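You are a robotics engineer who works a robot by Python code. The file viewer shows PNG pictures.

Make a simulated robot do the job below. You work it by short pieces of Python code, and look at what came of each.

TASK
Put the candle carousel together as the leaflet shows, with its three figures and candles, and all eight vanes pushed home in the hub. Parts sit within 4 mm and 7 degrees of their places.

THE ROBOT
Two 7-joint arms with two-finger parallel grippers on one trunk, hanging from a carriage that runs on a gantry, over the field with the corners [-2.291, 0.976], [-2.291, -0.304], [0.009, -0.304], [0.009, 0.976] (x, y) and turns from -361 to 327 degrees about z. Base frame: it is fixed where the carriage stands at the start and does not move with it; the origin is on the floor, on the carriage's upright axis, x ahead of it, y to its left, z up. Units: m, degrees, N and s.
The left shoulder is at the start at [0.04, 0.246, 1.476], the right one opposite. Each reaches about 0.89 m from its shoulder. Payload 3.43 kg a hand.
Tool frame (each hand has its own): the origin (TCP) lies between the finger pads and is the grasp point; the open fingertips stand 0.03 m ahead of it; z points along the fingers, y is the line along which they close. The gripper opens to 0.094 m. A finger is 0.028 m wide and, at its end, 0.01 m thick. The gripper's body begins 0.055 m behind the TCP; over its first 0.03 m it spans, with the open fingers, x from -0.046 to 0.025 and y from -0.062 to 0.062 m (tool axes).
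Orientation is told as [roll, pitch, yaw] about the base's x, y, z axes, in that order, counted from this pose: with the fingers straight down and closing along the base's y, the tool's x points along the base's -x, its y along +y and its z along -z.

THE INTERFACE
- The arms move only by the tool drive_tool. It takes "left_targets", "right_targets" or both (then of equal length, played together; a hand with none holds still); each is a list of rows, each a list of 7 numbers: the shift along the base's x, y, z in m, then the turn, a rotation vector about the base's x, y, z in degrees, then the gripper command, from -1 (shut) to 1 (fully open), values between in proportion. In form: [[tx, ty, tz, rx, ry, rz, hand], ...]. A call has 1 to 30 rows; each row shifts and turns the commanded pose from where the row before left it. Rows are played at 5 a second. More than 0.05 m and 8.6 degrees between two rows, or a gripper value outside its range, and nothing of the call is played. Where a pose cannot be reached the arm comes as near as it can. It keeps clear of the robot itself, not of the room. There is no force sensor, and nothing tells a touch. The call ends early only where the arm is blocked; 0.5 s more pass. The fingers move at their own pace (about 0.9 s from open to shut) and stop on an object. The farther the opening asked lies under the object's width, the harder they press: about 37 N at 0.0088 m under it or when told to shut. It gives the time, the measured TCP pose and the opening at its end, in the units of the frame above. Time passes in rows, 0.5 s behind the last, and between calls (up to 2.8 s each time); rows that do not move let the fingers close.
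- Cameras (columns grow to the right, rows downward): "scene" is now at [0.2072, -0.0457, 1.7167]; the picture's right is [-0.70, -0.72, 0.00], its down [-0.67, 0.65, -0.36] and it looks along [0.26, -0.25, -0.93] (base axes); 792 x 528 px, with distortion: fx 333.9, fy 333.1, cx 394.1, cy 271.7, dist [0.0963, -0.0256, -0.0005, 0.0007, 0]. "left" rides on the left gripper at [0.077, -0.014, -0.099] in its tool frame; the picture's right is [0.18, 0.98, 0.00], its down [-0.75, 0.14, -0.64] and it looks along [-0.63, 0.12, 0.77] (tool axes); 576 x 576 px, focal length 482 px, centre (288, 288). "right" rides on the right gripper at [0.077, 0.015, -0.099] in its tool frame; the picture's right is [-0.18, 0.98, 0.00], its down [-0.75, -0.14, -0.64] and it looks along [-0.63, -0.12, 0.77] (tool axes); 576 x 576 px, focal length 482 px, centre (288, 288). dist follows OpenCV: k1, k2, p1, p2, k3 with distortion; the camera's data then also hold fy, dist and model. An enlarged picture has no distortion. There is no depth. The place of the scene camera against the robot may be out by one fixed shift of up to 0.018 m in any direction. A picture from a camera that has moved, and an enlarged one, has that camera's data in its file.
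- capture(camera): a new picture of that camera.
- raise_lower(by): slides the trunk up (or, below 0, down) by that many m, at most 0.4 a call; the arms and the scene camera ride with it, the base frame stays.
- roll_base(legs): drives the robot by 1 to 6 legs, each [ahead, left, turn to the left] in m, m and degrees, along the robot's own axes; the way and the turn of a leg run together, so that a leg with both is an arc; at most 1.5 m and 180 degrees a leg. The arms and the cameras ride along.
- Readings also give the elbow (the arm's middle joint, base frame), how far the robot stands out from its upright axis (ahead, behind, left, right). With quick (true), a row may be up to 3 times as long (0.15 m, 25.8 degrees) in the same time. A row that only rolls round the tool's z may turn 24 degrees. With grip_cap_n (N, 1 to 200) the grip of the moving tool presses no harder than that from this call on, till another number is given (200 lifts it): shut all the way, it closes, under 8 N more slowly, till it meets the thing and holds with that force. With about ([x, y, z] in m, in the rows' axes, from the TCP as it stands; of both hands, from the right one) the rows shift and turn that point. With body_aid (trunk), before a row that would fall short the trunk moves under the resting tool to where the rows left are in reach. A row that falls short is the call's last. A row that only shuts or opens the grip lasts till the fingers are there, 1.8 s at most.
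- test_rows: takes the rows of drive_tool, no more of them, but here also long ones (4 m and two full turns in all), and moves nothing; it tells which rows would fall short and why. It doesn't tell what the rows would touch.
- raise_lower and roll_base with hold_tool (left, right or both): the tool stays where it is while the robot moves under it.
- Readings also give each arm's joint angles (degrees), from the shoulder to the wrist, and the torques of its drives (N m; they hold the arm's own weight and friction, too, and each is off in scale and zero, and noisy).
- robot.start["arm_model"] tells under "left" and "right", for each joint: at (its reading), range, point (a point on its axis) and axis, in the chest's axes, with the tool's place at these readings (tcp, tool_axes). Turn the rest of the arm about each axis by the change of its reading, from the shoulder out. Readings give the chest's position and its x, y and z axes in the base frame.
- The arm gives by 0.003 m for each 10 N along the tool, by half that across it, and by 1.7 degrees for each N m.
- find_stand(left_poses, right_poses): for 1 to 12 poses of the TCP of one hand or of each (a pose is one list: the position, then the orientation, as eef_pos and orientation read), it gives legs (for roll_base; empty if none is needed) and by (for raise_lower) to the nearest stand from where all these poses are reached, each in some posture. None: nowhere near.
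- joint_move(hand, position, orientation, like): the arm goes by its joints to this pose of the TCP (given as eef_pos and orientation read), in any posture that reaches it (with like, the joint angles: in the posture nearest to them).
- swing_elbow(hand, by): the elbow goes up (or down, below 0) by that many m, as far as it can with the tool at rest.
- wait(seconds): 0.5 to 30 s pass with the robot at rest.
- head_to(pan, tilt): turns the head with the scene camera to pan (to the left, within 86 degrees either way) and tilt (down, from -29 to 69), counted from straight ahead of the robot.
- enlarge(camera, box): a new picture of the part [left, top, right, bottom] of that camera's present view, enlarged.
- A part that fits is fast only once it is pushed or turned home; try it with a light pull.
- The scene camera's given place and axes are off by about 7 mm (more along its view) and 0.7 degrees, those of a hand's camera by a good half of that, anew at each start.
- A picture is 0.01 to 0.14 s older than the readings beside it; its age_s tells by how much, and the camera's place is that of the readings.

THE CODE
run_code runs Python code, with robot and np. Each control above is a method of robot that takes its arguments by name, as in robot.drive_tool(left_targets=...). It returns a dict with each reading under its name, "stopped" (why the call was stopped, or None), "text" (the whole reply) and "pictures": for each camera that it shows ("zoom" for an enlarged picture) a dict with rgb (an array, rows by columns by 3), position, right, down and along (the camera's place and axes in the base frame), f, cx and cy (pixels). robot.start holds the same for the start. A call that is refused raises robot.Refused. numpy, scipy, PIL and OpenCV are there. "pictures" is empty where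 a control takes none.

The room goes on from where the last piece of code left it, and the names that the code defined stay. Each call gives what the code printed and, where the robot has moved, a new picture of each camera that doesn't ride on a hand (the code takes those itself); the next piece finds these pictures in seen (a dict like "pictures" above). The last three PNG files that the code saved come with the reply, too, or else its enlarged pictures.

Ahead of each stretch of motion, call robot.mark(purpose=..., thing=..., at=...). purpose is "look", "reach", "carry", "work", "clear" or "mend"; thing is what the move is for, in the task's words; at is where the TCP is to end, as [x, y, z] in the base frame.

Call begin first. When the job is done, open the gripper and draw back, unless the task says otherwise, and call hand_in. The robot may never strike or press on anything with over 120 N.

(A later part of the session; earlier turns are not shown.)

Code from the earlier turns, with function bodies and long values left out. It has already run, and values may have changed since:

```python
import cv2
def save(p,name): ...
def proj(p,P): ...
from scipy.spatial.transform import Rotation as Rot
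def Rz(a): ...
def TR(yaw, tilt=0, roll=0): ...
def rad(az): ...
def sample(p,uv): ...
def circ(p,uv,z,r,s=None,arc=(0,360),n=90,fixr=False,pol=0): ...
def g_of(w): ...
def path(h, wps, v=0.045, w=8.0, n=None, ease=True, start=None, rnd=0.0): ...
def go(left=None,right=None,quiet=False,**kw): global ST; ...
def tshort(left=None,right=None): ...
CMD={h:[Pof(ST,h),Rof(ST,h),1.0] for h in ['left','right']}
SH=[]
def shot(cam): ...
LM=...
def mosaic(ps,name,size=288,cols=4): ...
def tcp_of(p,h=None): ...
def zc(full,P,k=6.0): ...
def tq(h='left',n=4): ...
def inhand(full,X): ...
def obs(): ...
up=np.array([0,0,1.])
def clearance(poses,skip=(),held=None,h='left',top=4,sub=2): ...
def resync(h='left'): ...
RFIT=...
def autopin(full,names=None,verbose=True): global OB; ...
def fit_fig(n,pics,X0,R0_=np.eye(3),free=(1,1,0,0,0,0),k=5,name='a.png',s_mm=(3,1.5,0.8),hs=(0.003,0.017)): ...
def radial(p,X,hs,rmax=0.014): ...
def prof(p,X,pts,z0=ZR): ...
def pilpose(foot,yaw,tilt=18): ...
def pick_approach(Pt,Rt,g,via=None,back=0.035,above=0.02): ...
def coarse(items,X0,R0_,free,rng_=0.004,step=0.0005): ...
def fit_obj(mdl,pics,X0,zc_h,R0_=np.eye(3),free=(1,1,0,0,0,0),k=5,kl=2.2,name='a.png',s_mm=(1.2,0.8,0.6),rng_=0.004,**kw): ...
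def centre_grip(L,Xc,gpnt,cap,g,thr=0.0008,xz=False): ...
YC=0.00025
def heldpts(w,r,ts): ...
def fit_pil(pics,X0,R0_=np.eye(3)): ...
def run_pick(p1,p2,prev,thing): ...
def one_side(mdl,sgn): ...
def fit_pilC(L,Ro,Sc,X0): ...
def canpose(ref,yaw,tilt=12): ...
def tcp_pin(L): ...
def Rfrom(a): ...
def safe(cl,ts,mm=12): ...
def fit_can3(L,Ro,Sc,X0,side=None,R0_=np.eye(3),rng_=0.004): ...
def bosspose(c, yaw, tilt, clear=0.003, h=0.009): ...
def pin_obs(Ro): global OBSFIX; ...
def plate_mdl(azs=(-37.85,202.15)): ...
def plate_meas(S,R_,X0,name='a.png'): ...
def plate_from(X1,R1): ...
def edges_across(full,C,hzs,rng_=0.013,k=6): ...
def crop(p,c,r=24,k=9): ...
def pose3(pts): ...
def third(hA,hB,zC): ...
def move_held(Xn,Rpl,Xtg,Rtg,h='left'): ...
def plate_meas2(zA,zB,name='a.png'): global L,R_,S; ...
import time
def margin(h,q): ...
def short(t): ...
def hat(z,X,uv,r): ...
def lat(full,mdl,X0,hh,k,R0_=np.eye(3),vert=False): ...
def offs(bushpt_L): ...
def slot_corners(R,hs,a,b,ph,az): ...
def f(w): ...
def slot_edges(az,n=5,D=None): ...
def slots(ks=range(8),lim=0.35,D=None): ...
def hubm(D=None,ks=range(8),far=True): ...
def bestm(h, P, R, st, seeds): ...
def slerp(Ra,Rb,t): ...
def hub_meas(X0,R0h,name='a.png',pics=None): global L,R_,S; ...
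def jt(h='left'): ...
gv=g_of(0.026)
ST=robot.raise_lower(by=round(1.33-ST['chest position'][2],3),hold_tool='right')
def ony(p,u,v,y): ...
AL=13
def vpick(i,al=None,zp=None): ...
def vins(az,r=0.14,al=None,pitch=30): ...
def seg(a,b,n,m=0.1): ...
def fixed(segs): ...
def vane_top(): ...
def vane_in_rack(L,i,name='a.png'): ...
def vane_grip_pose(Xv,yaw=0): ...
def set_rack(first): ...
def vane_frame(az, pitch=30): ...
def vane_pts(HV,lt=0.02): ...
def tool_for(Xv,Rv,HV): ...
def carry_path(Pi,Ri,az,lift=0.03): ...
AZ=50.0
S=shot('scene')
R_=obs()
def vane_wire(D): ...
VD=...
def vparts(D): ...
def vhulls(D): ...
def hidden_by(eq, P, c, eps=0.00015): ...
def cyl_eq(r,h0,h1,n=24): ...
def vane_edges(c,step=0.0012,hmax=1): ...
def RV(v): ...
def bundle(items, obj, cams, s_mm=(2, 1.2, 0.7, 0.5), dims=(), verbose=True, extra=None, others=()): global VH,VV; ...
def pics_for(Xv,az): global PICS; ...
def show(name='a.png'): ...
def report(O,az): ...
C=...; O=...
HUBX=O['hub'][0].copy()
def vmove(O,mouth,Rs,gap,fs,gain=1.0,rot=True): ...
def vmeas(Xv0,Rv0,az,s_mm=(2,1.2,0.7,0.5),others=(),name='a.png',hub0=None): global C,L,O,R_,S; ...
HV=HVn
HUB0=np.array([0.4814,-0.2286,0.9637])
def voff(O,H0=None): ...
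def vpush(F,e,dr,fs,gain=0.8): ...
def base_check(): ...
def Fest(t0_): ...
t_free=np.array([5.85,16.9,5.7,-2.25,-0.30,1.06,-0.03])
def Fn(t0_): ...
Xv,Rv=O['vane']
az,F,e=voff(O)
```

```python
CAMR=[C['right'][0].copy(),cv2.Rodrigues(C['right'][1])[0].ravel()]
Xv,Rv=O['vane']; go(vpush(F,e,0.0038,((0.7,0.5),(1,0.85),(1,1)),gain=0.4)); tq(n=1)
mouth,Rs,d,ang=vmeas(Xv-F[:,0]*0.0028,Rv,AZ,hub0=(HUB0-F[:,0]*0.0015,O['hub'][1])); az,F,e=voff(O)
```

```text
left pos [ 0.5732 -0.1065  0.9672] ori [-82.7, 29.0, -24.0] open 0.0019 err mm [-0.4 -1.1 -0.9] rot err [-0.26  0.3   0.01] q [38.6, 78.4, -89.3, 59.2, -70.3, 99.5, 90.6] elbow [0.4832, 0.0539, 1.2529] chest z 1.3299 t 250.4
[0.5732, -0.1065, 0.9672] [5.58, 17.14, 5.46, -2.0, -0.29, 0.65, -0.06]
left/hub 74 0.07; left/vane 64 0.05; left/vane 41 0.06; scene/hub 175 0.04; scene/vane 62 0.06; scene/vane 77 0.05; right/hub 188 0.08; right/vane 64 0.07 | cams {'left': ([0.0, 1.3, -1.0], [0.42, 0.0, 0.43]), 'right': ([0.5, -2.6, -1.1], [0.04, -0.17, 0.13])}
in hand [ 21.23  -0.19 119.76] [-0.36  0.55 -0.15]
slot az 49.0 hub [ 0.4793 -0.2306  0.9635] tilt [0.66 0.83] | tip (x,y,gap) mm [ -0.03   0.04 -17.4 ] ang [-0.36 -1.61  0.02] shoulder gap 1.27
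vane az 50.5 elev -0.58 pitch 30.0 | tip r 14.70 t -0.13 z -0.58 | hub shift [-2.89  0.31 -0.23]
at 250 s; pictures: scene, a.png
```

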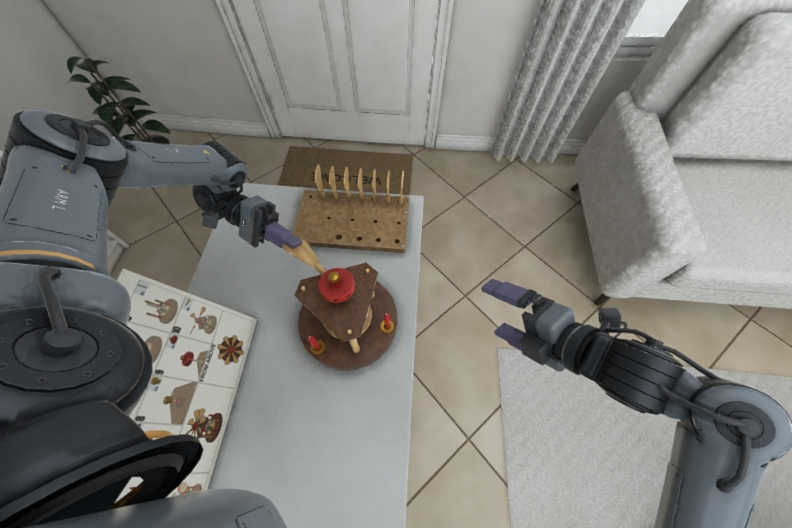

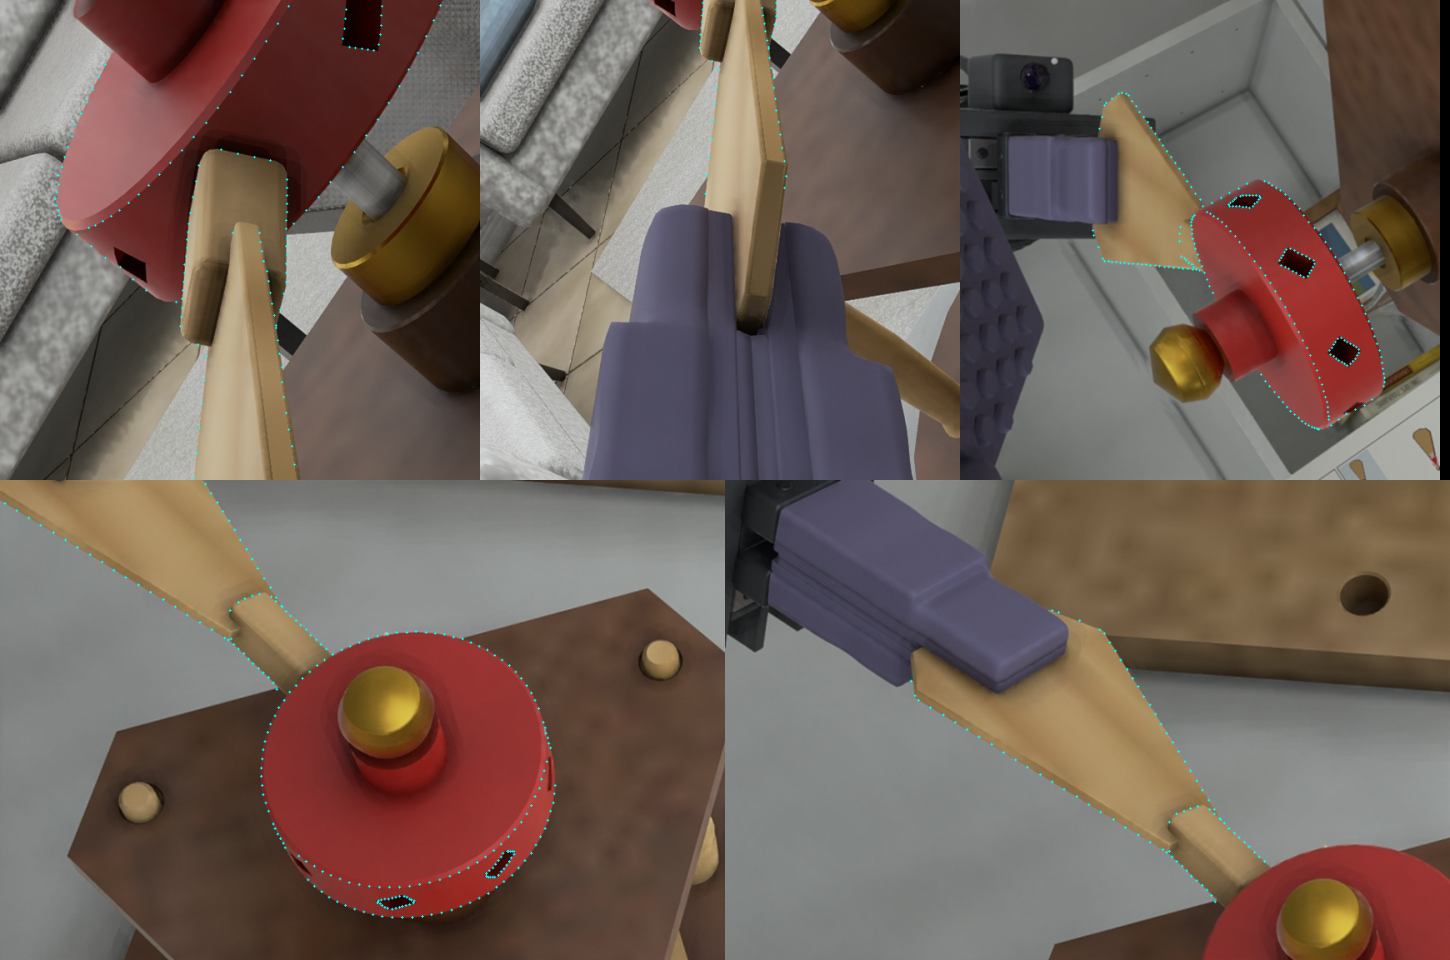

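```python
Xv,Rv=O['vane']; P0,Rn,g=CMD['left']; go([(P0+up*0.0011,Rn,g)]); tq(n=1)
mouth,Rs,d,ang=vmeas(Xv+up*0.001,Rv,AZ,hub0=(HUB0-F[:,0]*0.002,O['hub'][1])); az,F,e=voff(O)
```

```text
left pos [ 0.574  -0.1053  0.9688] ori [-82.3, 28.9, -24.0] open 0.0019 err mm [ 0.4  0.1 -0.4] rot err [ 0.02  0.06 -0.19] q [38.7, 78.7, -88.9, 59.4, -71.0, 99.0, 90.1] elbow [0.4838, 0.0537, 1.2563] chest z 1.3298 t 251.1
[0.574, -0.1053, 0.9688] [5.36, 17.1, 5.58, -2.11, -0.39, 1.02, -0.05]
left/hub 74 0.08; left/vane 66 0.05; left/vane 44 0.04; scene/hub 174 0.04; scene/vane 60 0.05; scene/vane 76 0.05; right/hub 188 0.07; right/vane 64 0.07 | cams {'left': ([-0.1, -0.6, -0.2], [0.38, 0.03, 0.38]), 'right': ([0.5, -2.7, -1.1], [0.03, -0.17, 0.13])}
in hand [ 21.19  -0.09 119.89] [-0.27  0.45 -0.16]
slot az 49.7 hub [ 0.48   -0.23    0.9635] tilt [0.62 0.6 ] | tip (x,y,gap) mm [ -0.18   0.07 -18.38] ang [ 0.26 -0.97 -0.16] shoulder gap 0.29
vane az 50.5 elev -0.15 pitch 29.9 | tip r 14.62 t 0.18 z -0.47 | hub shift [-1.99  0.19 -0.25]
at 251 s; pictures: scene, a.png
```

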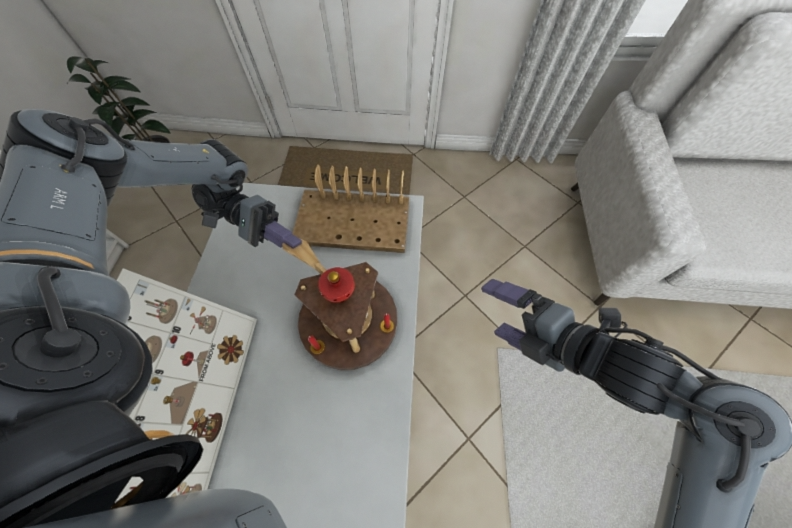

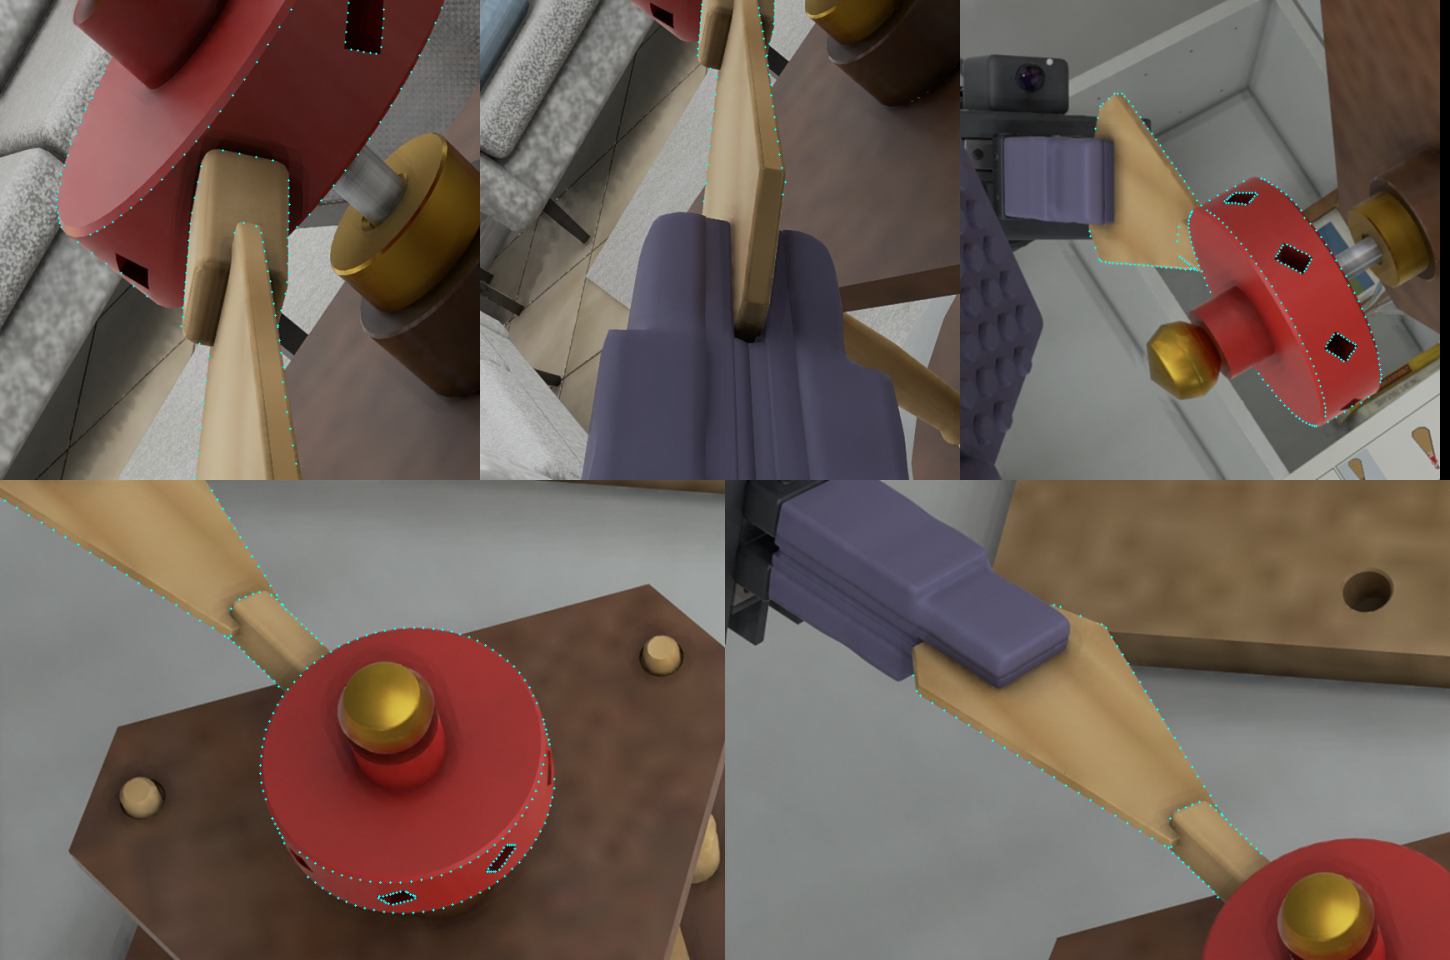

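```python
P0,Rn,g=CMD['left']; robot.mark(purpose='clear',thing='first vane',at=[float(x) for x in P0+F[:,0]*0.035])
go([(P0,Rn,g_of(0.03))])
Xv,Rv=O['vane']; Rd=RV(F[:,1]*np.radians(2.5))
mouth,Rs,d,ang=vmeas(Xv+F[:,0]*0.002-up*0.001,Rd@Rv,AZ,hub0=(HUB0,O['hub'][1]),s_mm=(4,3,2,1.2,0.7,0.5)); az,F,e=voff(O)
```

```text
left pos [ 0.574  -0.1053  0.9687] ori [-82.4, 28.7, -23.9] open 0.03 err mm [ 0.4  0.1 -0.5] rot err [-0.14 -0.08 -0.04] q [38.7, 78.7, -89.0, 59.4, -70.9, 99.0, 90.2] elbow [0.4838, 0.0537, 1.2563] chest z 1.3298 t 251.8
left/hub 76 0.07; left/vane 61 0.04; left/vane 62 0.03; scene/hub 175 0.04; scene/vane 57 0.05; scene/vane 75 0.06; right/hub 189 0.06; right/vane 58 0.09 | cams {'left': ([1.0, 0.4, -0.3], [0.3, 0.18, 0.16]), 'right': ([0.4, -2.8, -1.2], [0.03, -0.17, 0.14])}
in hand [ 19.7    0.61 119.36] [-3.92  1.6   0.26]
slot az 50.2 hub [ 0.4813 -0.2289  0.9634] tilt [1.29 1.2 ] | tip (x,y,gap) mm [ -0.14  -0.55 -18.26] ang [-2.44  0.44  0.16] shoulder gap 0.40
vane az 51.1 elev -4.07 pitch 30.3 | tip r 16.47 t -0.50 z -0.24 | hub shift [-0.28 -0.09 -0.28]
at 252 s; pictures: scene, a.png
```

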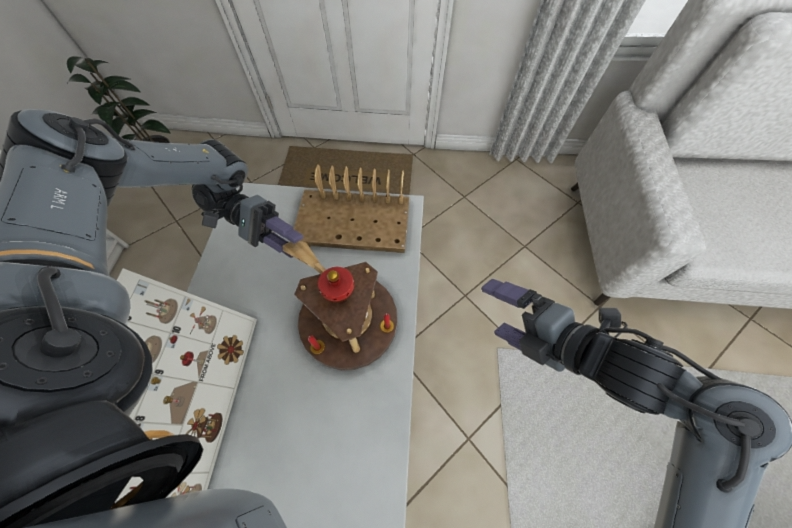

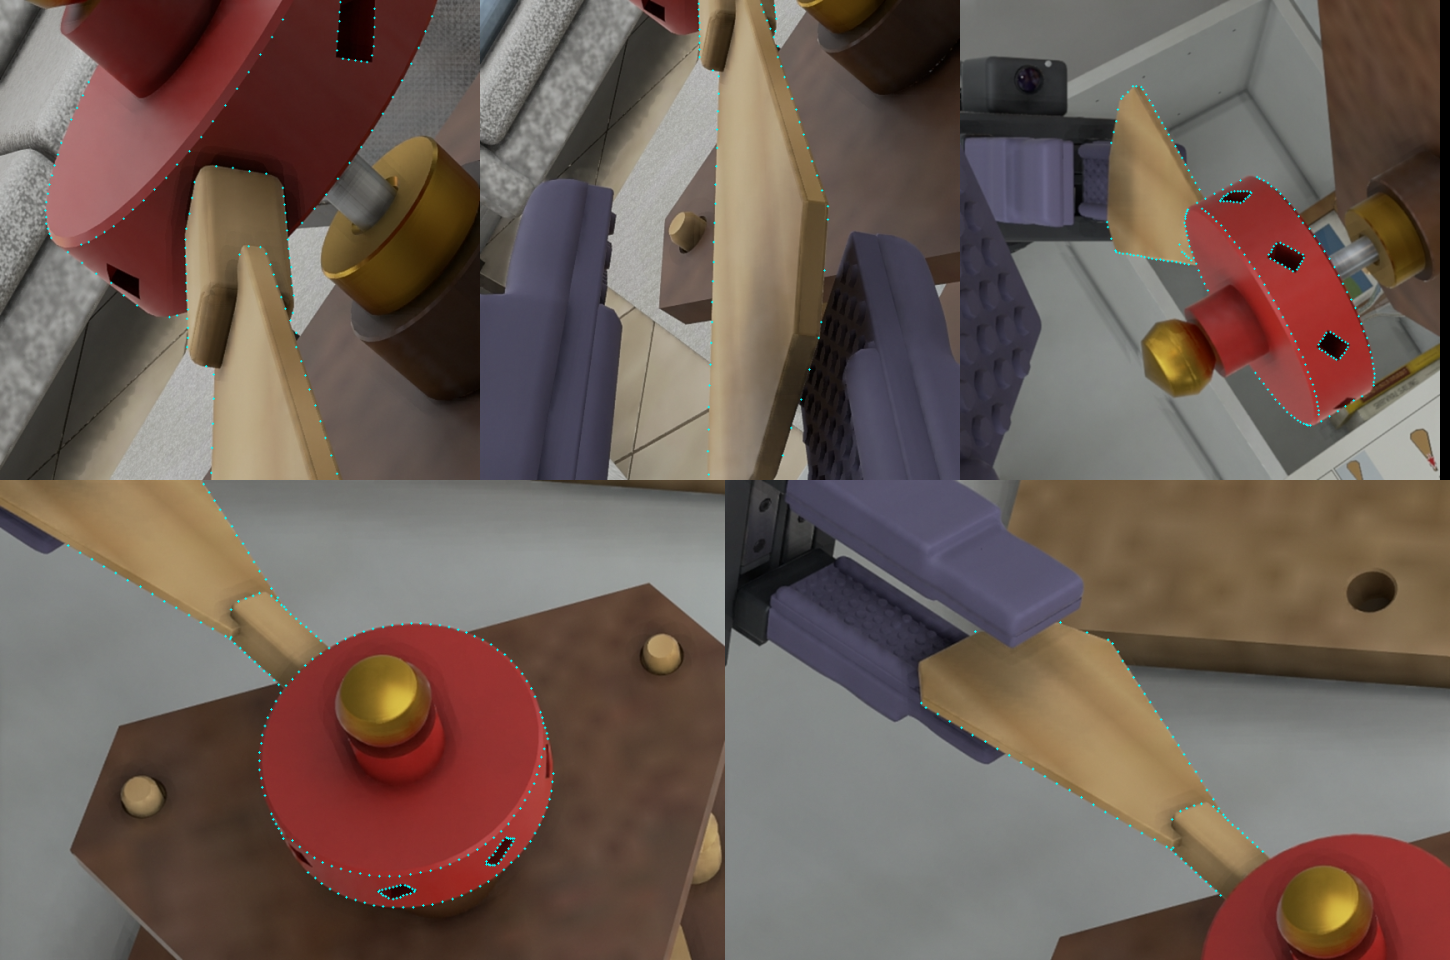

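```python
HUBR=O['hub'][1].copy()
def blade_pts(az,droop,H=None):
    H=HUB0 if H is None else H; o=[(0.0059,0),(0.0059,0.024),(VD['w0'],VD['h0']),(VD['w1'],VD['h1']),(VD['w2'],VD['h2']),(0,VD['h3'])]; P=[]
    for (a,b),(c,d_) in zip(o[:-1],o[1:]):
        n=max(2,int(np.hypot(c-a,d_-b)/0.003))
        for t in np.linspace(0,1,n):
            for s in (-1,-0.5,0,0.5,1): P.append(((a+(c-a)*t)*s,0,b+(d_-b)*t+0.035))
    return H+np.array(P)@(RV(rad(az+90)*np.radians(droop))@vane_frame(az)).T
def fing_dist(Q,P,R,g):
    w=max((g+1)/2*0.094,0); q=(Q-P)@R; q[:,1]=np.abs(q[:,1]); best=9
    for lo,hi in (((-0.014,w/2,0.005),(0.014,w/2+0.010,0.03)),((-0.015,w/2,-0.055),(0.015,w/2+0.019,0.005)),((-0.046,0,-0.11),(0.025,0.062,-0.055))):
        d_=np.maximum(np.array(lo)-q,q-np.array(hi)); sd=np.where(d_.max(1)>0,np.linalg.norm(np.maximum(d_,0),axis=1),d_.max(1)); best=min(best,sd.min())
    return best
def sim_sweep(rows,az,droop,others=(),sub=4,start=None):
    prev=start or CMD['left']; log=[]; a=az; mo=9
    for r_ in rows:
        mn=9
        for t in np.linspace(0,1,sub+1)[1:]:
            P=prev[0]+(r_[0]-prev[0])*t; R=slerp(prev[1],r_[1],t); g=prev[2]+(r_[2]-prev[2])*t; n=0
            while True:
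                d_=fing_dist(blade_pts(a,droop),P,R,g)
                if d_>0.0015 or n>80: break
                a-=0.25; n+=1
            mn=min(mn,d_)
            for o in others: mo=min(mo,fing_dist(blade_pts(a+o,droop),P,R,g))
        log.append((round(a,1),round(mn*1000))); prev=r_
    return a,log,mo
def sweep_rows(az,turn,Rp,start=None,zt=-0.008,lead=24,rr=0.124,vmax=0.02,trail=17.0):
    P0,R0c,g0=start or CMD['left']; r=rad(az); gs=-1; rows=[]
    tipof=lambda P,R:P+R[:,2]*0.03
    T0=tipof(P0,R0c); at=lambda T,u,g:(T-slerp(R0c,Rp,u)[:,2]*0.03,slerp(R0c,Rp,u),g)
    pol=lambda a,r_,z:HUB0+rad(a)*r_+up*z
    rows+=[at(T0+r*0.010,0,g0),at(T0+r*0.030,0.01,g0),at(pol(az+3,0.178,0.002),0.09,g0),at(pol(az+13,0.180,0.002),0.18,gs),at(pol(az+lead-1,0.162,0.0),0.27,gs),at(pol(az+lead+2,0.138,zt*0.7),0.36,gs)]
    a1=az+lead; a2=az-turn+trail; L_=np.radians(a1-a2)*rr; n=int(np.ceil(L_/vmax+2.6)); wt=np.ones(n); wt[:2]=(0.45,0.7); wt[-4:]=(0.8,0.55,0.33,0.12); s=np.cumsum(wt)/wt.sum()
    nu=min(n-2,max(8,n-4))
    rows+=[at(pol(a1+(a2-a1)*x,rr,zt),0.36+min(0.64,0.64*(k+1)/max(nu,7.3)),gs) for k,x in enumerate(s)]
    return rows
Rp=TR(0,AL); rows=sweep_rows(51,90,Rp)
a,log,mo=sim_sweep(rows,51.1,4.07); print(len(rows),a,log)
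print(short(tshort(rows)),clearance(rows,held=dict(w=0.0),skip=('table',),top=4))
```

```text
20 -41.15 [(51.1, 4), (51.1, 4), (51.1, 11), (51.1, 28), (51.1, 23), (51.1, 20), (51.1, 4), (46.4, 2), (38.1, 2), (29.9, 2), (21.4, 2), (12.6, 2), (4.1, 2), (-4.1, 2), (-12.9, 2), (-23.4, 2), (-31.1, 2), (-36.6, 2), (-39.9, 2), (-41.1, 2)]
row 17, 18, 20 (row 17: joint 1, 7 at its end (1 is at the shoulder); short by 0.018 m and 0.0 degrees; another posture of the arm knob 33 (cam, row 15); top_A1 47 (finger, row 19); pA 49 (finger, row 19); top_C1 50 (finger, row 6)
at 252 s; pictures: scene
```

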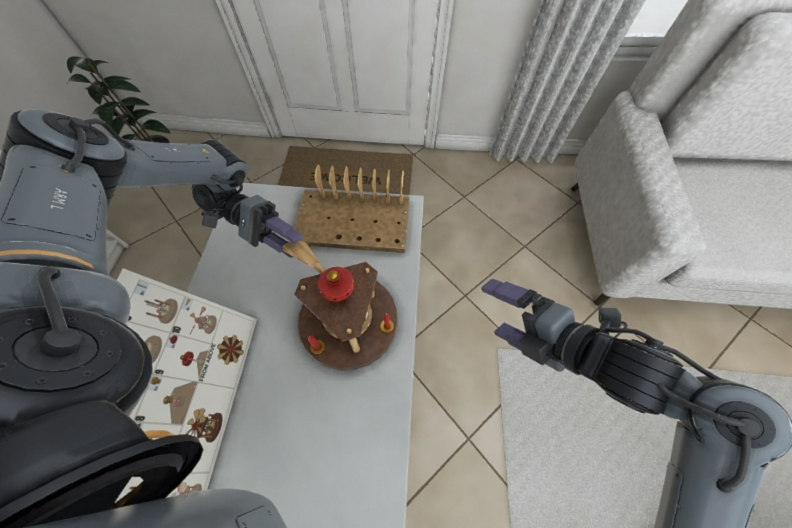

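```python
def sweep_rows(az,turn,Rp,start=None,zt=-0.008,lead=24,rr=0.124,vmax=0.02,trail=17.0,u1=0.36,u2=0.7):
    P0,R0c,g0=start or CMD['left']; r=rad(az); gs=-1; rows=[]
    T0=P0+R0c[:,2]*0.03; at=lambda T,u,g:(T-slerp(R0c,Rp,u)[:,2]*0.03,slerp(R0c,Rp,u),g)
    pol=lambda a,r_,z:HUB0+rad(a)*r_+up*z
    rows+=[at(T0+r*0.010,0,g0),at(T0+r*0.030,0.01,g0),at(pol(az+3,0.178,0.002),u1*0.25,g0),at(pol(az+13,0.180,0.002),u1*0.5,gs),at(pol(az+lead-1,0.162,0.0),u1*0.75,gs),at(pol(az+lead+2,0.138,zt*0.7),u1,gs)]
    a1=az+lead; a2=az-turn+trail; L_=np.radians(a1-a2)*rr; n=int(np.ceil(L_/vmax+2.6)); wt=np.ones(n); wt[:2]=(0.45,0.7); wt[-4:]=(0.8,0.55,0.33,0.12); s=np.cumsum(wt)/wt.sum()
    rows+=[at(pol(a1+(a2-a1)*x,rr,zt),u1+(u2-u1)*x,gs) for k,x in enumerate(s)]
    return rows
def to_rack(i,start,hover=0.045):
    Pp,Rp=vpick(i); P0,R0c,_=start; a=np.degrees(np.arctan2(*(P0-HUB0)[1::-1]))
    A=P0+rad(a+90)*0.012+rad(a)*0.012+up*0.012
    return [(A,R0c,-1)]+path('left',[(A+rad(a+25)*0.06+up*0.02,slerp(R0c,Rp,0.3),gv),(Pp+[-0.04,0,hover+0.025],slerp(R0c,Rp,0.92),gv),(Pp+up*hover,Rp,gv)],start=(A,R0c,-1),v=0.045,ease=False)
for u1,u2 in ((0.36,0.36),(0.36,0.5),(0.36,0.65),(0.36,0.8),(0.25,0.4),(0.2,0.2),(0.36,1.0)):
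    rows=sweep_rows(51,90,Rp,u1=u1,u2=u2); r2=to_rack(1,rows[-1])
    rr_=rows[1::2]+[rows[-1]]+r2+[(vpick(1)[0],Rp,gv)]
    print(u1,u2,len(rows),len(r2),short(tshort(rr_)))
```

```text
0.36 0.36 20 9 ok
0.36 0.5 20 9 ok
0.36 0.65 20 9 row 20, 21 (row 20: joint 1 at its end (1 is at the shoulder); short by 0.028 m and 1.0 degrees; another posture of the arm reache
0.36 0.8 20 9 row 20, 21 (row 20: joint 1 at its end (1 is at the shoulder); short by 0.027 m and 1.0 degrees; another posture of the arm reache
0.25 0.4 20 9 ok
0.2 0.2 20 11 ok
0.36 1.0 20 9 row 9, 10, 11, 12, 20, 21 (row 9: joint 1, 7 at its end (1 is at the shoulder); short by 0.009 m and 2.0 degrees; another posture
at 252 s; pictures: scene
```

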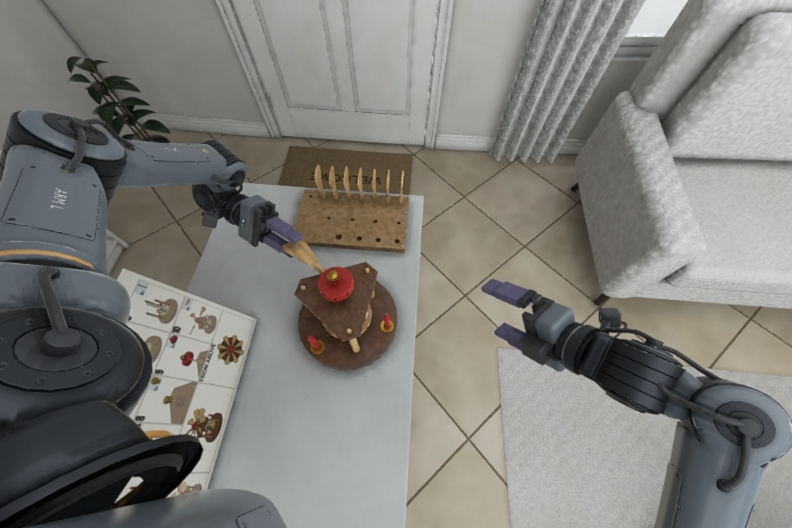

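```python
for u1,u2,zt in ((0.36,0.5,-0.008),(0.45,0.55,-0.008),(0.45,0.55,-0.003),(0.5,0.6,-0.003),(0.55,0.55,-0.003)):
    rows=sweep_rows(51,90,Rp,u1=u1,u2=u2,zt=zt); r2=to_rack(1,rows[-1]); R_e=rows[-1][1]
    a,log,mo=sim_sweep(rows+r2[:3],51.1,4.07,others=(45,),sub=2); a2,_,mo2=sim_sweep(rows+r2[:3],51.1,2.4,others=(45,),sub=2)
    print(u1,u2,zt,'end',a,a2,'neighbour',round(mo*1000),round(mo2*1000),'tool z',np.round(R_e[:,2],2),'y',np.round(R_e[:,1],2),short(tshort(rows[1::2]+[rows[-1]]+r2+[(vpick(1)[0],Rp,gv)])))
print(log)
```

```text
0.36 0.5 -0.008 end -37.9 -36.65 neighbour 17 14 tool z [-0.2  -0.6  -0.78] y [-0.08  0.8  -0.6 ] ok
0.45 0.55 -0.008 end -37.9 -36.9 neighbour 17 14 tool z [-0.16 -0.55 -0.82] y [-0.06  0.84 -0.55] row 20, 21 (row 20: joint 1 at its end (1 is at the shoulder); short by 0.028 m and 2.0 degrees; another posture of the arm reache
0.45 0.55 -0.003 end -39.15 -38.65 neighbour 20 17 tool z [-0.16 -0.55 -0.82] y [-0.06  0.84 -0.55] row 20, 21 (row 20: joint 1 at its end (1 is at the shoulder); short by 0.028 m and 2.0 degrees; another posture of the arm reache
0.5 0.6 -0.003 end -39.65 -38.65 neighbour 20 17 tool z [-0.12 -0.49 -0.86] y [-0.04  0.87 -0.49] row 20, 21 (row 20: joint 1 at its end (1 is at the shoulder); short by 0.028 m and 2.0 degrees; another posture of the arm reache
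0.55 0.55 -0.003 end -39.15 -38.65 neighbour 20 17 tool z [-0.16 -0.55 -0.82] y [-0.06  0.84 -0.55] row 20, 21 (row 20: joint 1 at its end (1 is at the shoulder); short by 0.028 m and 2.0 degrees; another posture of the arm reache
[(51.1, 4), (51.1, 4), (51.1, 17), (51.1, 27), (51.1, 23), (51.1, 20), (51.1, 4), (46.1, 2), (37.4, 2), (28.9, 2), (20.9, 2), (12.6, 2), (4.6, 2), (-3.4, 2), (-12.1, 2), (-21.6, 2), (-29.4, 2), (-34.6, 2), (-37.9, 2), (-39.1, 2), (-39.1, 11), (-39.1, 30), (-39.1, 61)]
at 252 s; pictures: scene
```

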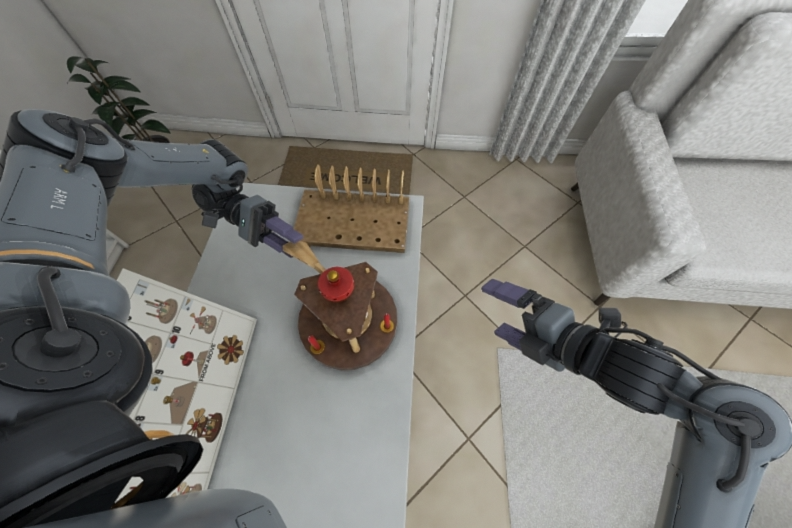

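```python
resync('left')
rows=sweep_rows(51,90,Rp,u1=0.3,u2=0.42,zt=-0.005,trail=16.5); r2=to_rack(1,rows[-1])
a,log,mo=sim_sweep(rows+r2[:3],51.1,4.07,others=(45,),sub=2); print(a,log,mo)
t=short(tshort(rows+r2+[(vpick(1)[0],Rp,gv)])); print(t,clearance(rows+r2,held=dict(w=0.0),skip=('table',),top=4))
if t=='ok':
    go(rows[:2],quiet=True)
    robot.mark(purpose='work',thing='hub (turn to the next slot)',at=[float(x) for x in rows[-1][0]]); go(rows[2:])
    S=shot('scene'); L=shot('left'); R_=obs(); save(zc(S,HUB0+[0.03,0,0],3),'a.png'); save(L,'b.png'); save(R_,'c.png')
```

```text
-38.4 [(51.1, 4), (51.1, 4), (51.1, 18), (51.1, 29), (51.1, 23), (51.1, 19), (51.1, 4), (46.1, 2), (38.1, 2), (29.9, 2), (21.9, 2), (14.1, 2), (5.9, 2), (-2.6, 2), (-11.9, 2), (-21.1, 2), (-28.6, 2), (-33.9, 2), (-37.1, 2), (-38.4, 2), (-38.4, 11), (-38.4, 28), (-38.4, 53)] 0.014014690315014677
ok v1_2 22 (finger, row 28); v1_1 22 (finger, row 28); v2_2 25 (finger, row 28); v2_1 25 (finger, row 28)
left pos [ 0.6049 -0.2555  0.981 ] ori [-43.9, 15.9, -5.7] open 0.0 err mm [1.1 0.4 1.5] rot err [ 0.06  0.29 -0.08] q [-17.8, 80.5, 0.4, 96.5, -51.6, 30.1, 142.8] elbow [0.4497, 0.093, 1.2671] chest z 1.3297 t 259.2
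at 259 s; pictures: scene, a.png, b.png, c.png
```

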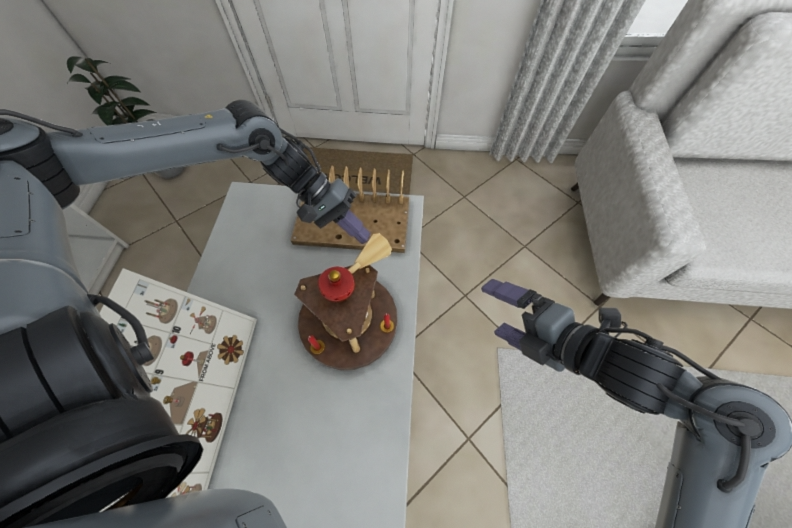

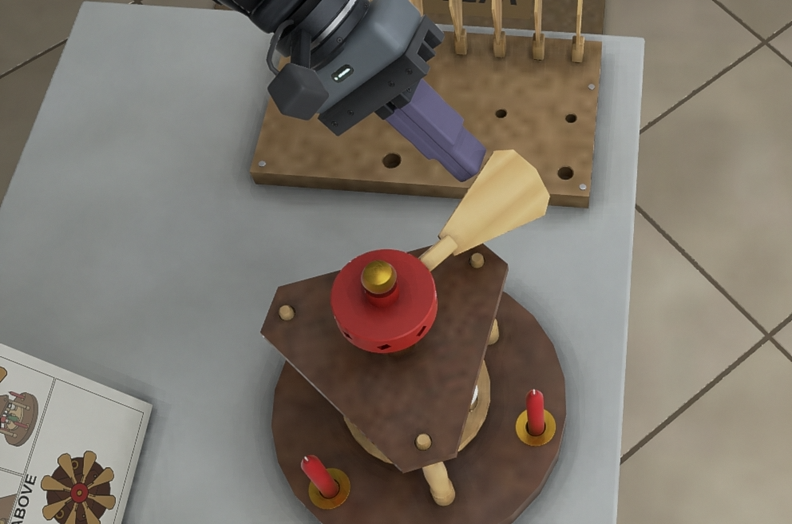

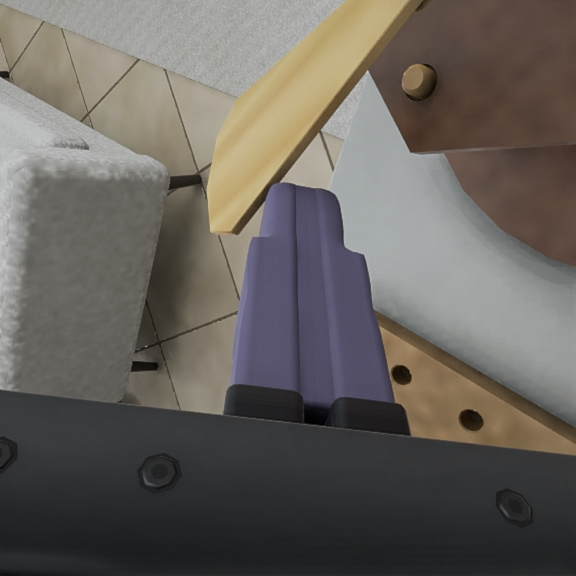

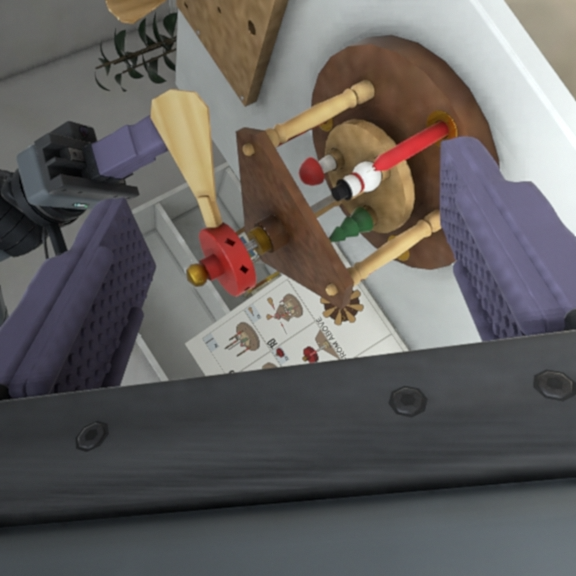

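```python
def seat_pose(Xh,Rh,k,droop=2.4):
    Rs=Rh@vane_frame(45*k); Rv=Rs@RV([-np.radians(droop),0,0]); return Xh+Rs[:,2]*0.0353+Rs[:,1]*0.0002,Rv
def edge_score(p,X,R):
    c=R.T@(p['position']-X); Pb,Tb,_=vane_edges(c); m=Pb[:,2]>0.025; Pw=X+Pb[m]@R.T; Tw=Tb[m]@R.T
    uv=proj(p,Pw); tv=proj(p,Pw+Tw*1e-4)-uv; tv/=np.linalg.norm(tv,axis=1)[:,None]; nv=np.stack([-tv[:,1],tv[:,0]],1)
    I=sample(p,uv[:,None]+np.array([-3.,3.])[None,:,None]*nv[:,None]); return np.minimum(np.linalg.norm(I[:,0]-I[:,1],axis=1),50).mean()
def state(rot0,ks,name='a.png',rng_=8,fresh=True,rel=True):
    # rot0: expected azimuth of slot 0; ks: filled slots
    global S,R_,HUBX,HUBR,OS,HROT
    if fresh: S=shot('scene'); autopin(S,verbose=False); R_=obs()
    unb=sum(rad(rot0+45*k) for k in ks); tl=np.radians(1.75)*np.cross(up,unb/np.linalg.norm(unb)) if np.linalg.norm(unb)>0.3 else np.zeros(3)
    zf=zc(S,HUB0,2.6); cand=np.arange(-rng_,rng_+0.01,0.5)
    sc=[sum(edge_score(zf,*seat_pose(HUB0,RV(tl)@Rz(rot0+a),k)) for k in ks) for a in cand]; rot=rot0+cand[int(np.argmax(sc))]; Rh=RV(tl)@Rz(rot)
    zS=zc(S,HUB0,6.5); zR=zc(R_,HUB0,4); items=[(zS,'hub'),(zR,'hub')]; obj=dict(hub=[HUB0,Rh,0.002,0.03]); zR2=zc(R_,HUB0,1.6); zf=zc(S,HUB0,3.3)
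    for k in ks: obj[f'v{k}']=[*seat_pose(HUB0,Rh,k),0.002,0.03]; items+=[(zS,f'v{k}'),(zf,f'v{k}'),(zR2,f'v{k}')]
    def extra(O,C):
        r=[]
        for k in ks:
            Xs,Rs=seat_pose(*O['hub'],k); Xv,Rv=O[f'v{k}']; d=Rs.T@(Xv-Xs); r+=[d[0]/0.0002,d[1]/0.0002]+list(cv2.Rodrigues(Rs.T@Rv)[0].ravel()/0.025)
        return np.tile(np.array(r)/3,9)
    OS,C_=bundle(items,obj,dict(right=[CAMR[0],CAMR[1],0.0005,0.0008]),s_mm=(3,1.6,0.9,0.6),verbose=False,extra=extra)
    HUBX,HUBR=OS['hub'][0].copy(),OS['hub'][1].copy(); HROT=np.degrees(np.arctan2(HUBR[1,0],HUBR[0,0]))
    print('hub',np.round(HUBX,4),'rot %.1f'%HROT,'tilt',np.round(np.degrees(HUBR[:2,2]),2))
    for k in ks:
        Rs=HUBR@vane_frame(45*k); Xv,Rv=OS[f'v{k}']; d=Rs.T@(Xv-HUBX)-[0,0,0.035]; print('  slot',k,'az %.0f'%((HROT+45*k)%360),'gap %.2f'%(d[2]*1000),np.round(np.degrees(Rot.from_matrix(Rs.T@Rv).as_rotvec()),1))
    mosaic([zf,zS,zR2,zR],name,480,2)
t0=time.time(); state(-39,[0]); print(time.time()-t0)
```

```text
hub [ 0.4819 -0.2292  0.9625] rot -36.0 tilt [ 1.93 -2.11]
  slot 0 az 324 gap 0.68 [-0.7  2.1 -3.6]
15.920471906661987
at 259 s; pictures: a.png
```

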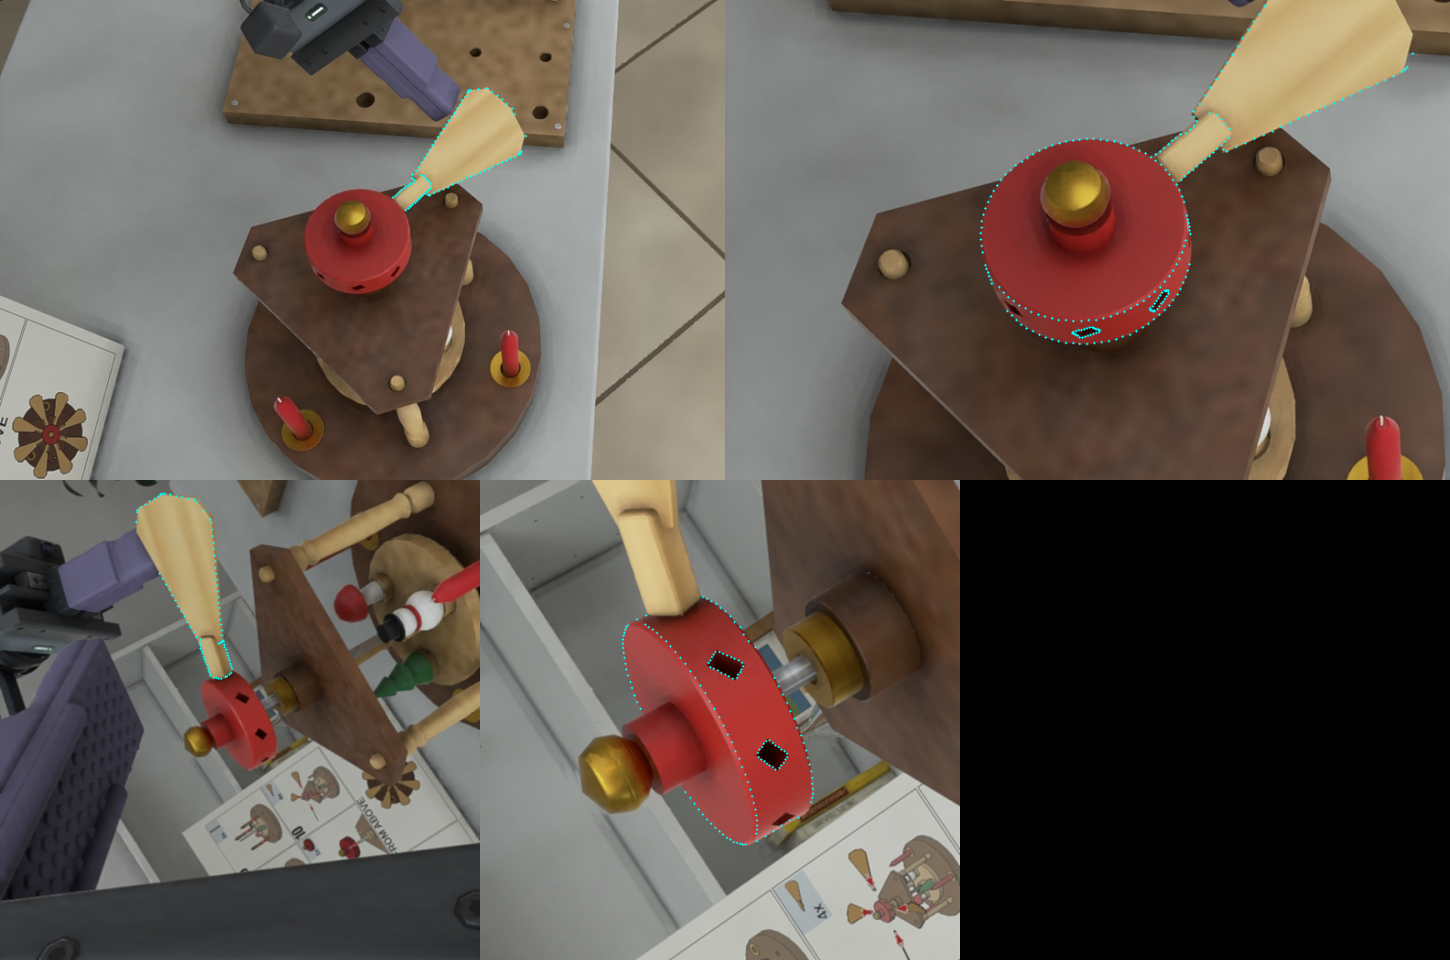

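```python
def rack_fit(i,name='b.png',s_mm=(3,1.6,0.9,0.5),X0=None):
    global L
    L=shot('left'); X0=np.array([0.867,-0.0555-0.04*i,0.7595]) if X0 is None else X0
    z1=zc(L,X0+up*0.10,2.4); z2=zc(L,X0+up*0.02,3.5); items=[(z1,'vane'),(z2,'vane')]
    ys=np.arange(-0.004,0.0041,0.0005); sc=[edge_score(z1,X0+[0,y,0],np.eye(3)) for y in ys]; X0=X0+[0,ys[int(np.argmax(sc))],0]
    O_,_=bundle(items,dict(vane=[X0,np.eye(3),0.0012,0.015]),{},s_mm=s_mm[1:]); X,R=O_['vane']
    mosaic([z1,z2],name,440,2); Xg=X+R[:,2]*0.1055
    print('vane',np.round(X,4),np.round(np.degrees(Rot.from_matrix(R).as_rotvec()),2),'grip point in hand',np.round(inhand(L,Xg)*1000,1)); return X,R,Xg
def run_to_rack(i,r2,thing):
    t=short(tshort(r2+[(vpick(i)[0],TR(0,AL),gv)])); print(t)
    if t!='ok': raise RuntimeError(t)
    robot.mark(purpose='reach',thing=thing,at=[float(x) for x in vpick(i)[0]]); go(r2)
run_to_rack(1,r2,'second vane')
X,R,Xg=rack_fit(1); save(L,'a.png')
```

```text
ok
left pos [ 0.8564 -0.0986  0.9297] ori [-0.2, -12.9, -0.1] open 0.0261 err mm [-0.5 -3.1  2.5] rot err [-0.19  0.1  -0.14] q [51.7, 61.2, -45.2, 34.2, -67.4, -19.2, 95.0] elbow [0.5215, -0.0429, 1.2406] chest z 1.3347 t 261.7
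left/vane 75 0.03; left/vane 88 0.04 | cams {}
vane [ 0.8653 -0.0936  0.7608] [ 1.48 -0.16  0.13] grip point in hand [ 4.3  2.1 63.7]
at 262 s; pictures: scene, b.png, a.png
```

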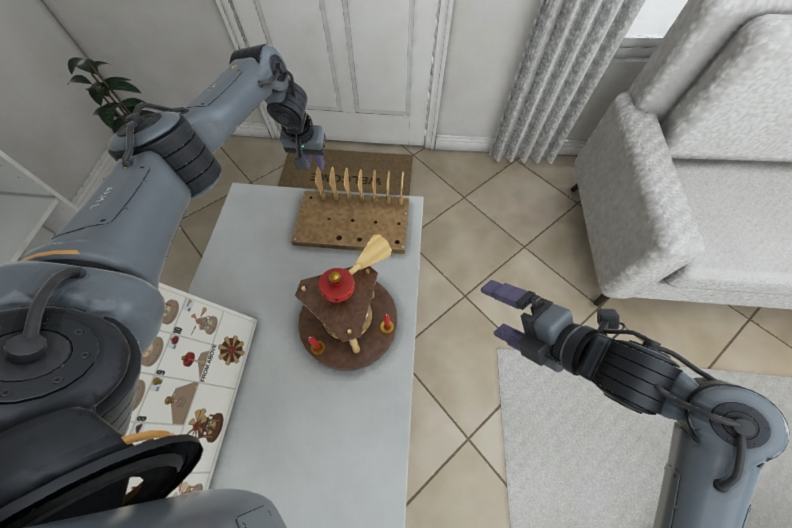

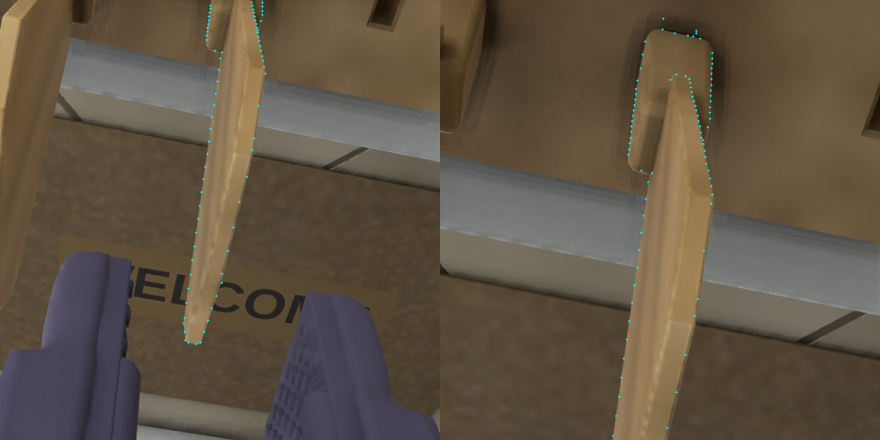

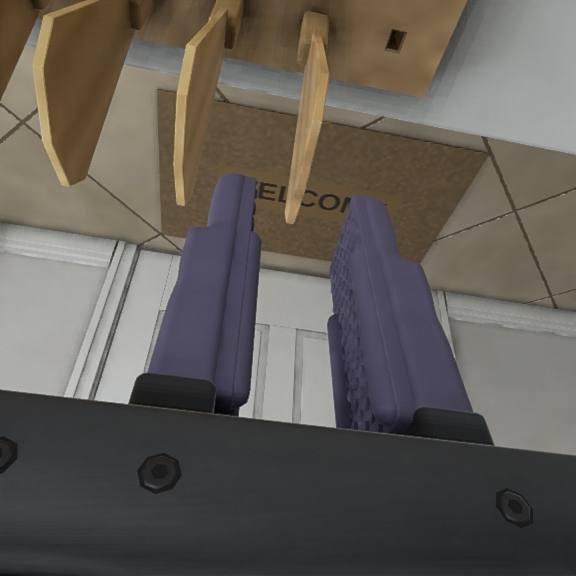

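```python
GP=np.array([-0.005,YC,0.0185])
def grip_vane(i,X,R):
    global HV,L
    Rt=TR(0,AL); Xg=X+up*0.1055+[0,0.2*R[1,2]*0.1055,0]; Pt=Xg-Rt@GP+up*0.0012; P_,R__=tcp_of(L); d_=Pt-P_; P0=CMD['left'][0].copy(); Rn=Rt@R__.T@CMD['left'][1]
    go([(P0+d_*[min(1,2*f),min(1,2*f),f],Rn,gv) for f in (0.3,0.62,0.88,1.0)])
    X,R,_=rack_fit(i); e=inhand(L,X+up*0.1055+[0,0.2*R[1,2]*0.1055,0])-GP; print('off',np.round(e*1000,1)); P_,R__=tcp_of(L); P0,Rn,_=CMD['left']; rows=[]
    if abs(e[1])>0.0014 or abs(e[0])>0.004 or not -0.0025<e[2]<0.004: P0=P0+R__@e*0.8; rows=[(P0,Rn,gv)]
    go(rows+[(P0,Rn,-1)],grip_cap_n=35)
    X,R,Xg=rack_fit(i,X0=X); P_,R__=tcp_of(L); HV=dict(p=R__.T@(X-P_),R=R__.T@R)
    # once free of the rack the blade lies flat between the pads
    y=HV['R'][:,1]; HV['R']=Rot.align_vectors([[0,1,0]],[y])[0].as_matrix()@HV['R']; HV['p'][1]=0.0001; print(HV['p'],np.degrees(np.arctan2(-HV['R'][0,2],-HV['R'][2,2])),ST['left_opening'])
grip_vane(1,X,R)
```

```text
left pos [ 0.8578 -0.0916  0.8829] ori [-0.3, -12.9, 0.0] open 0.0261 err mm [-0.4  0.   0.6] rot err [-0.41  0.19 -0.01] q [53.9, 54.4, -47.5, 18.8, -60.7, -16.1, 85.4] elbow [0.5266, -0.0795, 1.2252] chest z 1.3347 t 263.1
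left/vane 47 0.03; left/vane 75 0.03 | cams {}
vane [ 0.8659 -0.093   0.7618] [ 1.48 -0.2  -0.14] grip point in hand [-3.5 -4.5 17.5]
off [ 1.1 -2.6 -0.9]
left pos [ 0.8564 -0.0947  0.8838] ori [0.2, -12.8, 0.0] open 0.0023 err mm [-0.7 -1.   1. ] rot err [0.08 0.29 0.1 ] q [52.2, 55.6, -47.1, 22.9, -61.3, -17.1, 88.1] elbow [0.5251, -0.0698, 1.2206] chest z 1.3347 t 263.9
left/vane 17 0.03; left/vane 75 0.03 | cams {}
vane [ 0.8654 -0.0926  0.7623] [ 0.42  0.07 -0.11] grip point in hand [-5.9  0.3 19.1]
[0.0177 0.0001 0.1219] 12.95668645225153 0.0023
at 264 s; pictures: scene, b.png
```

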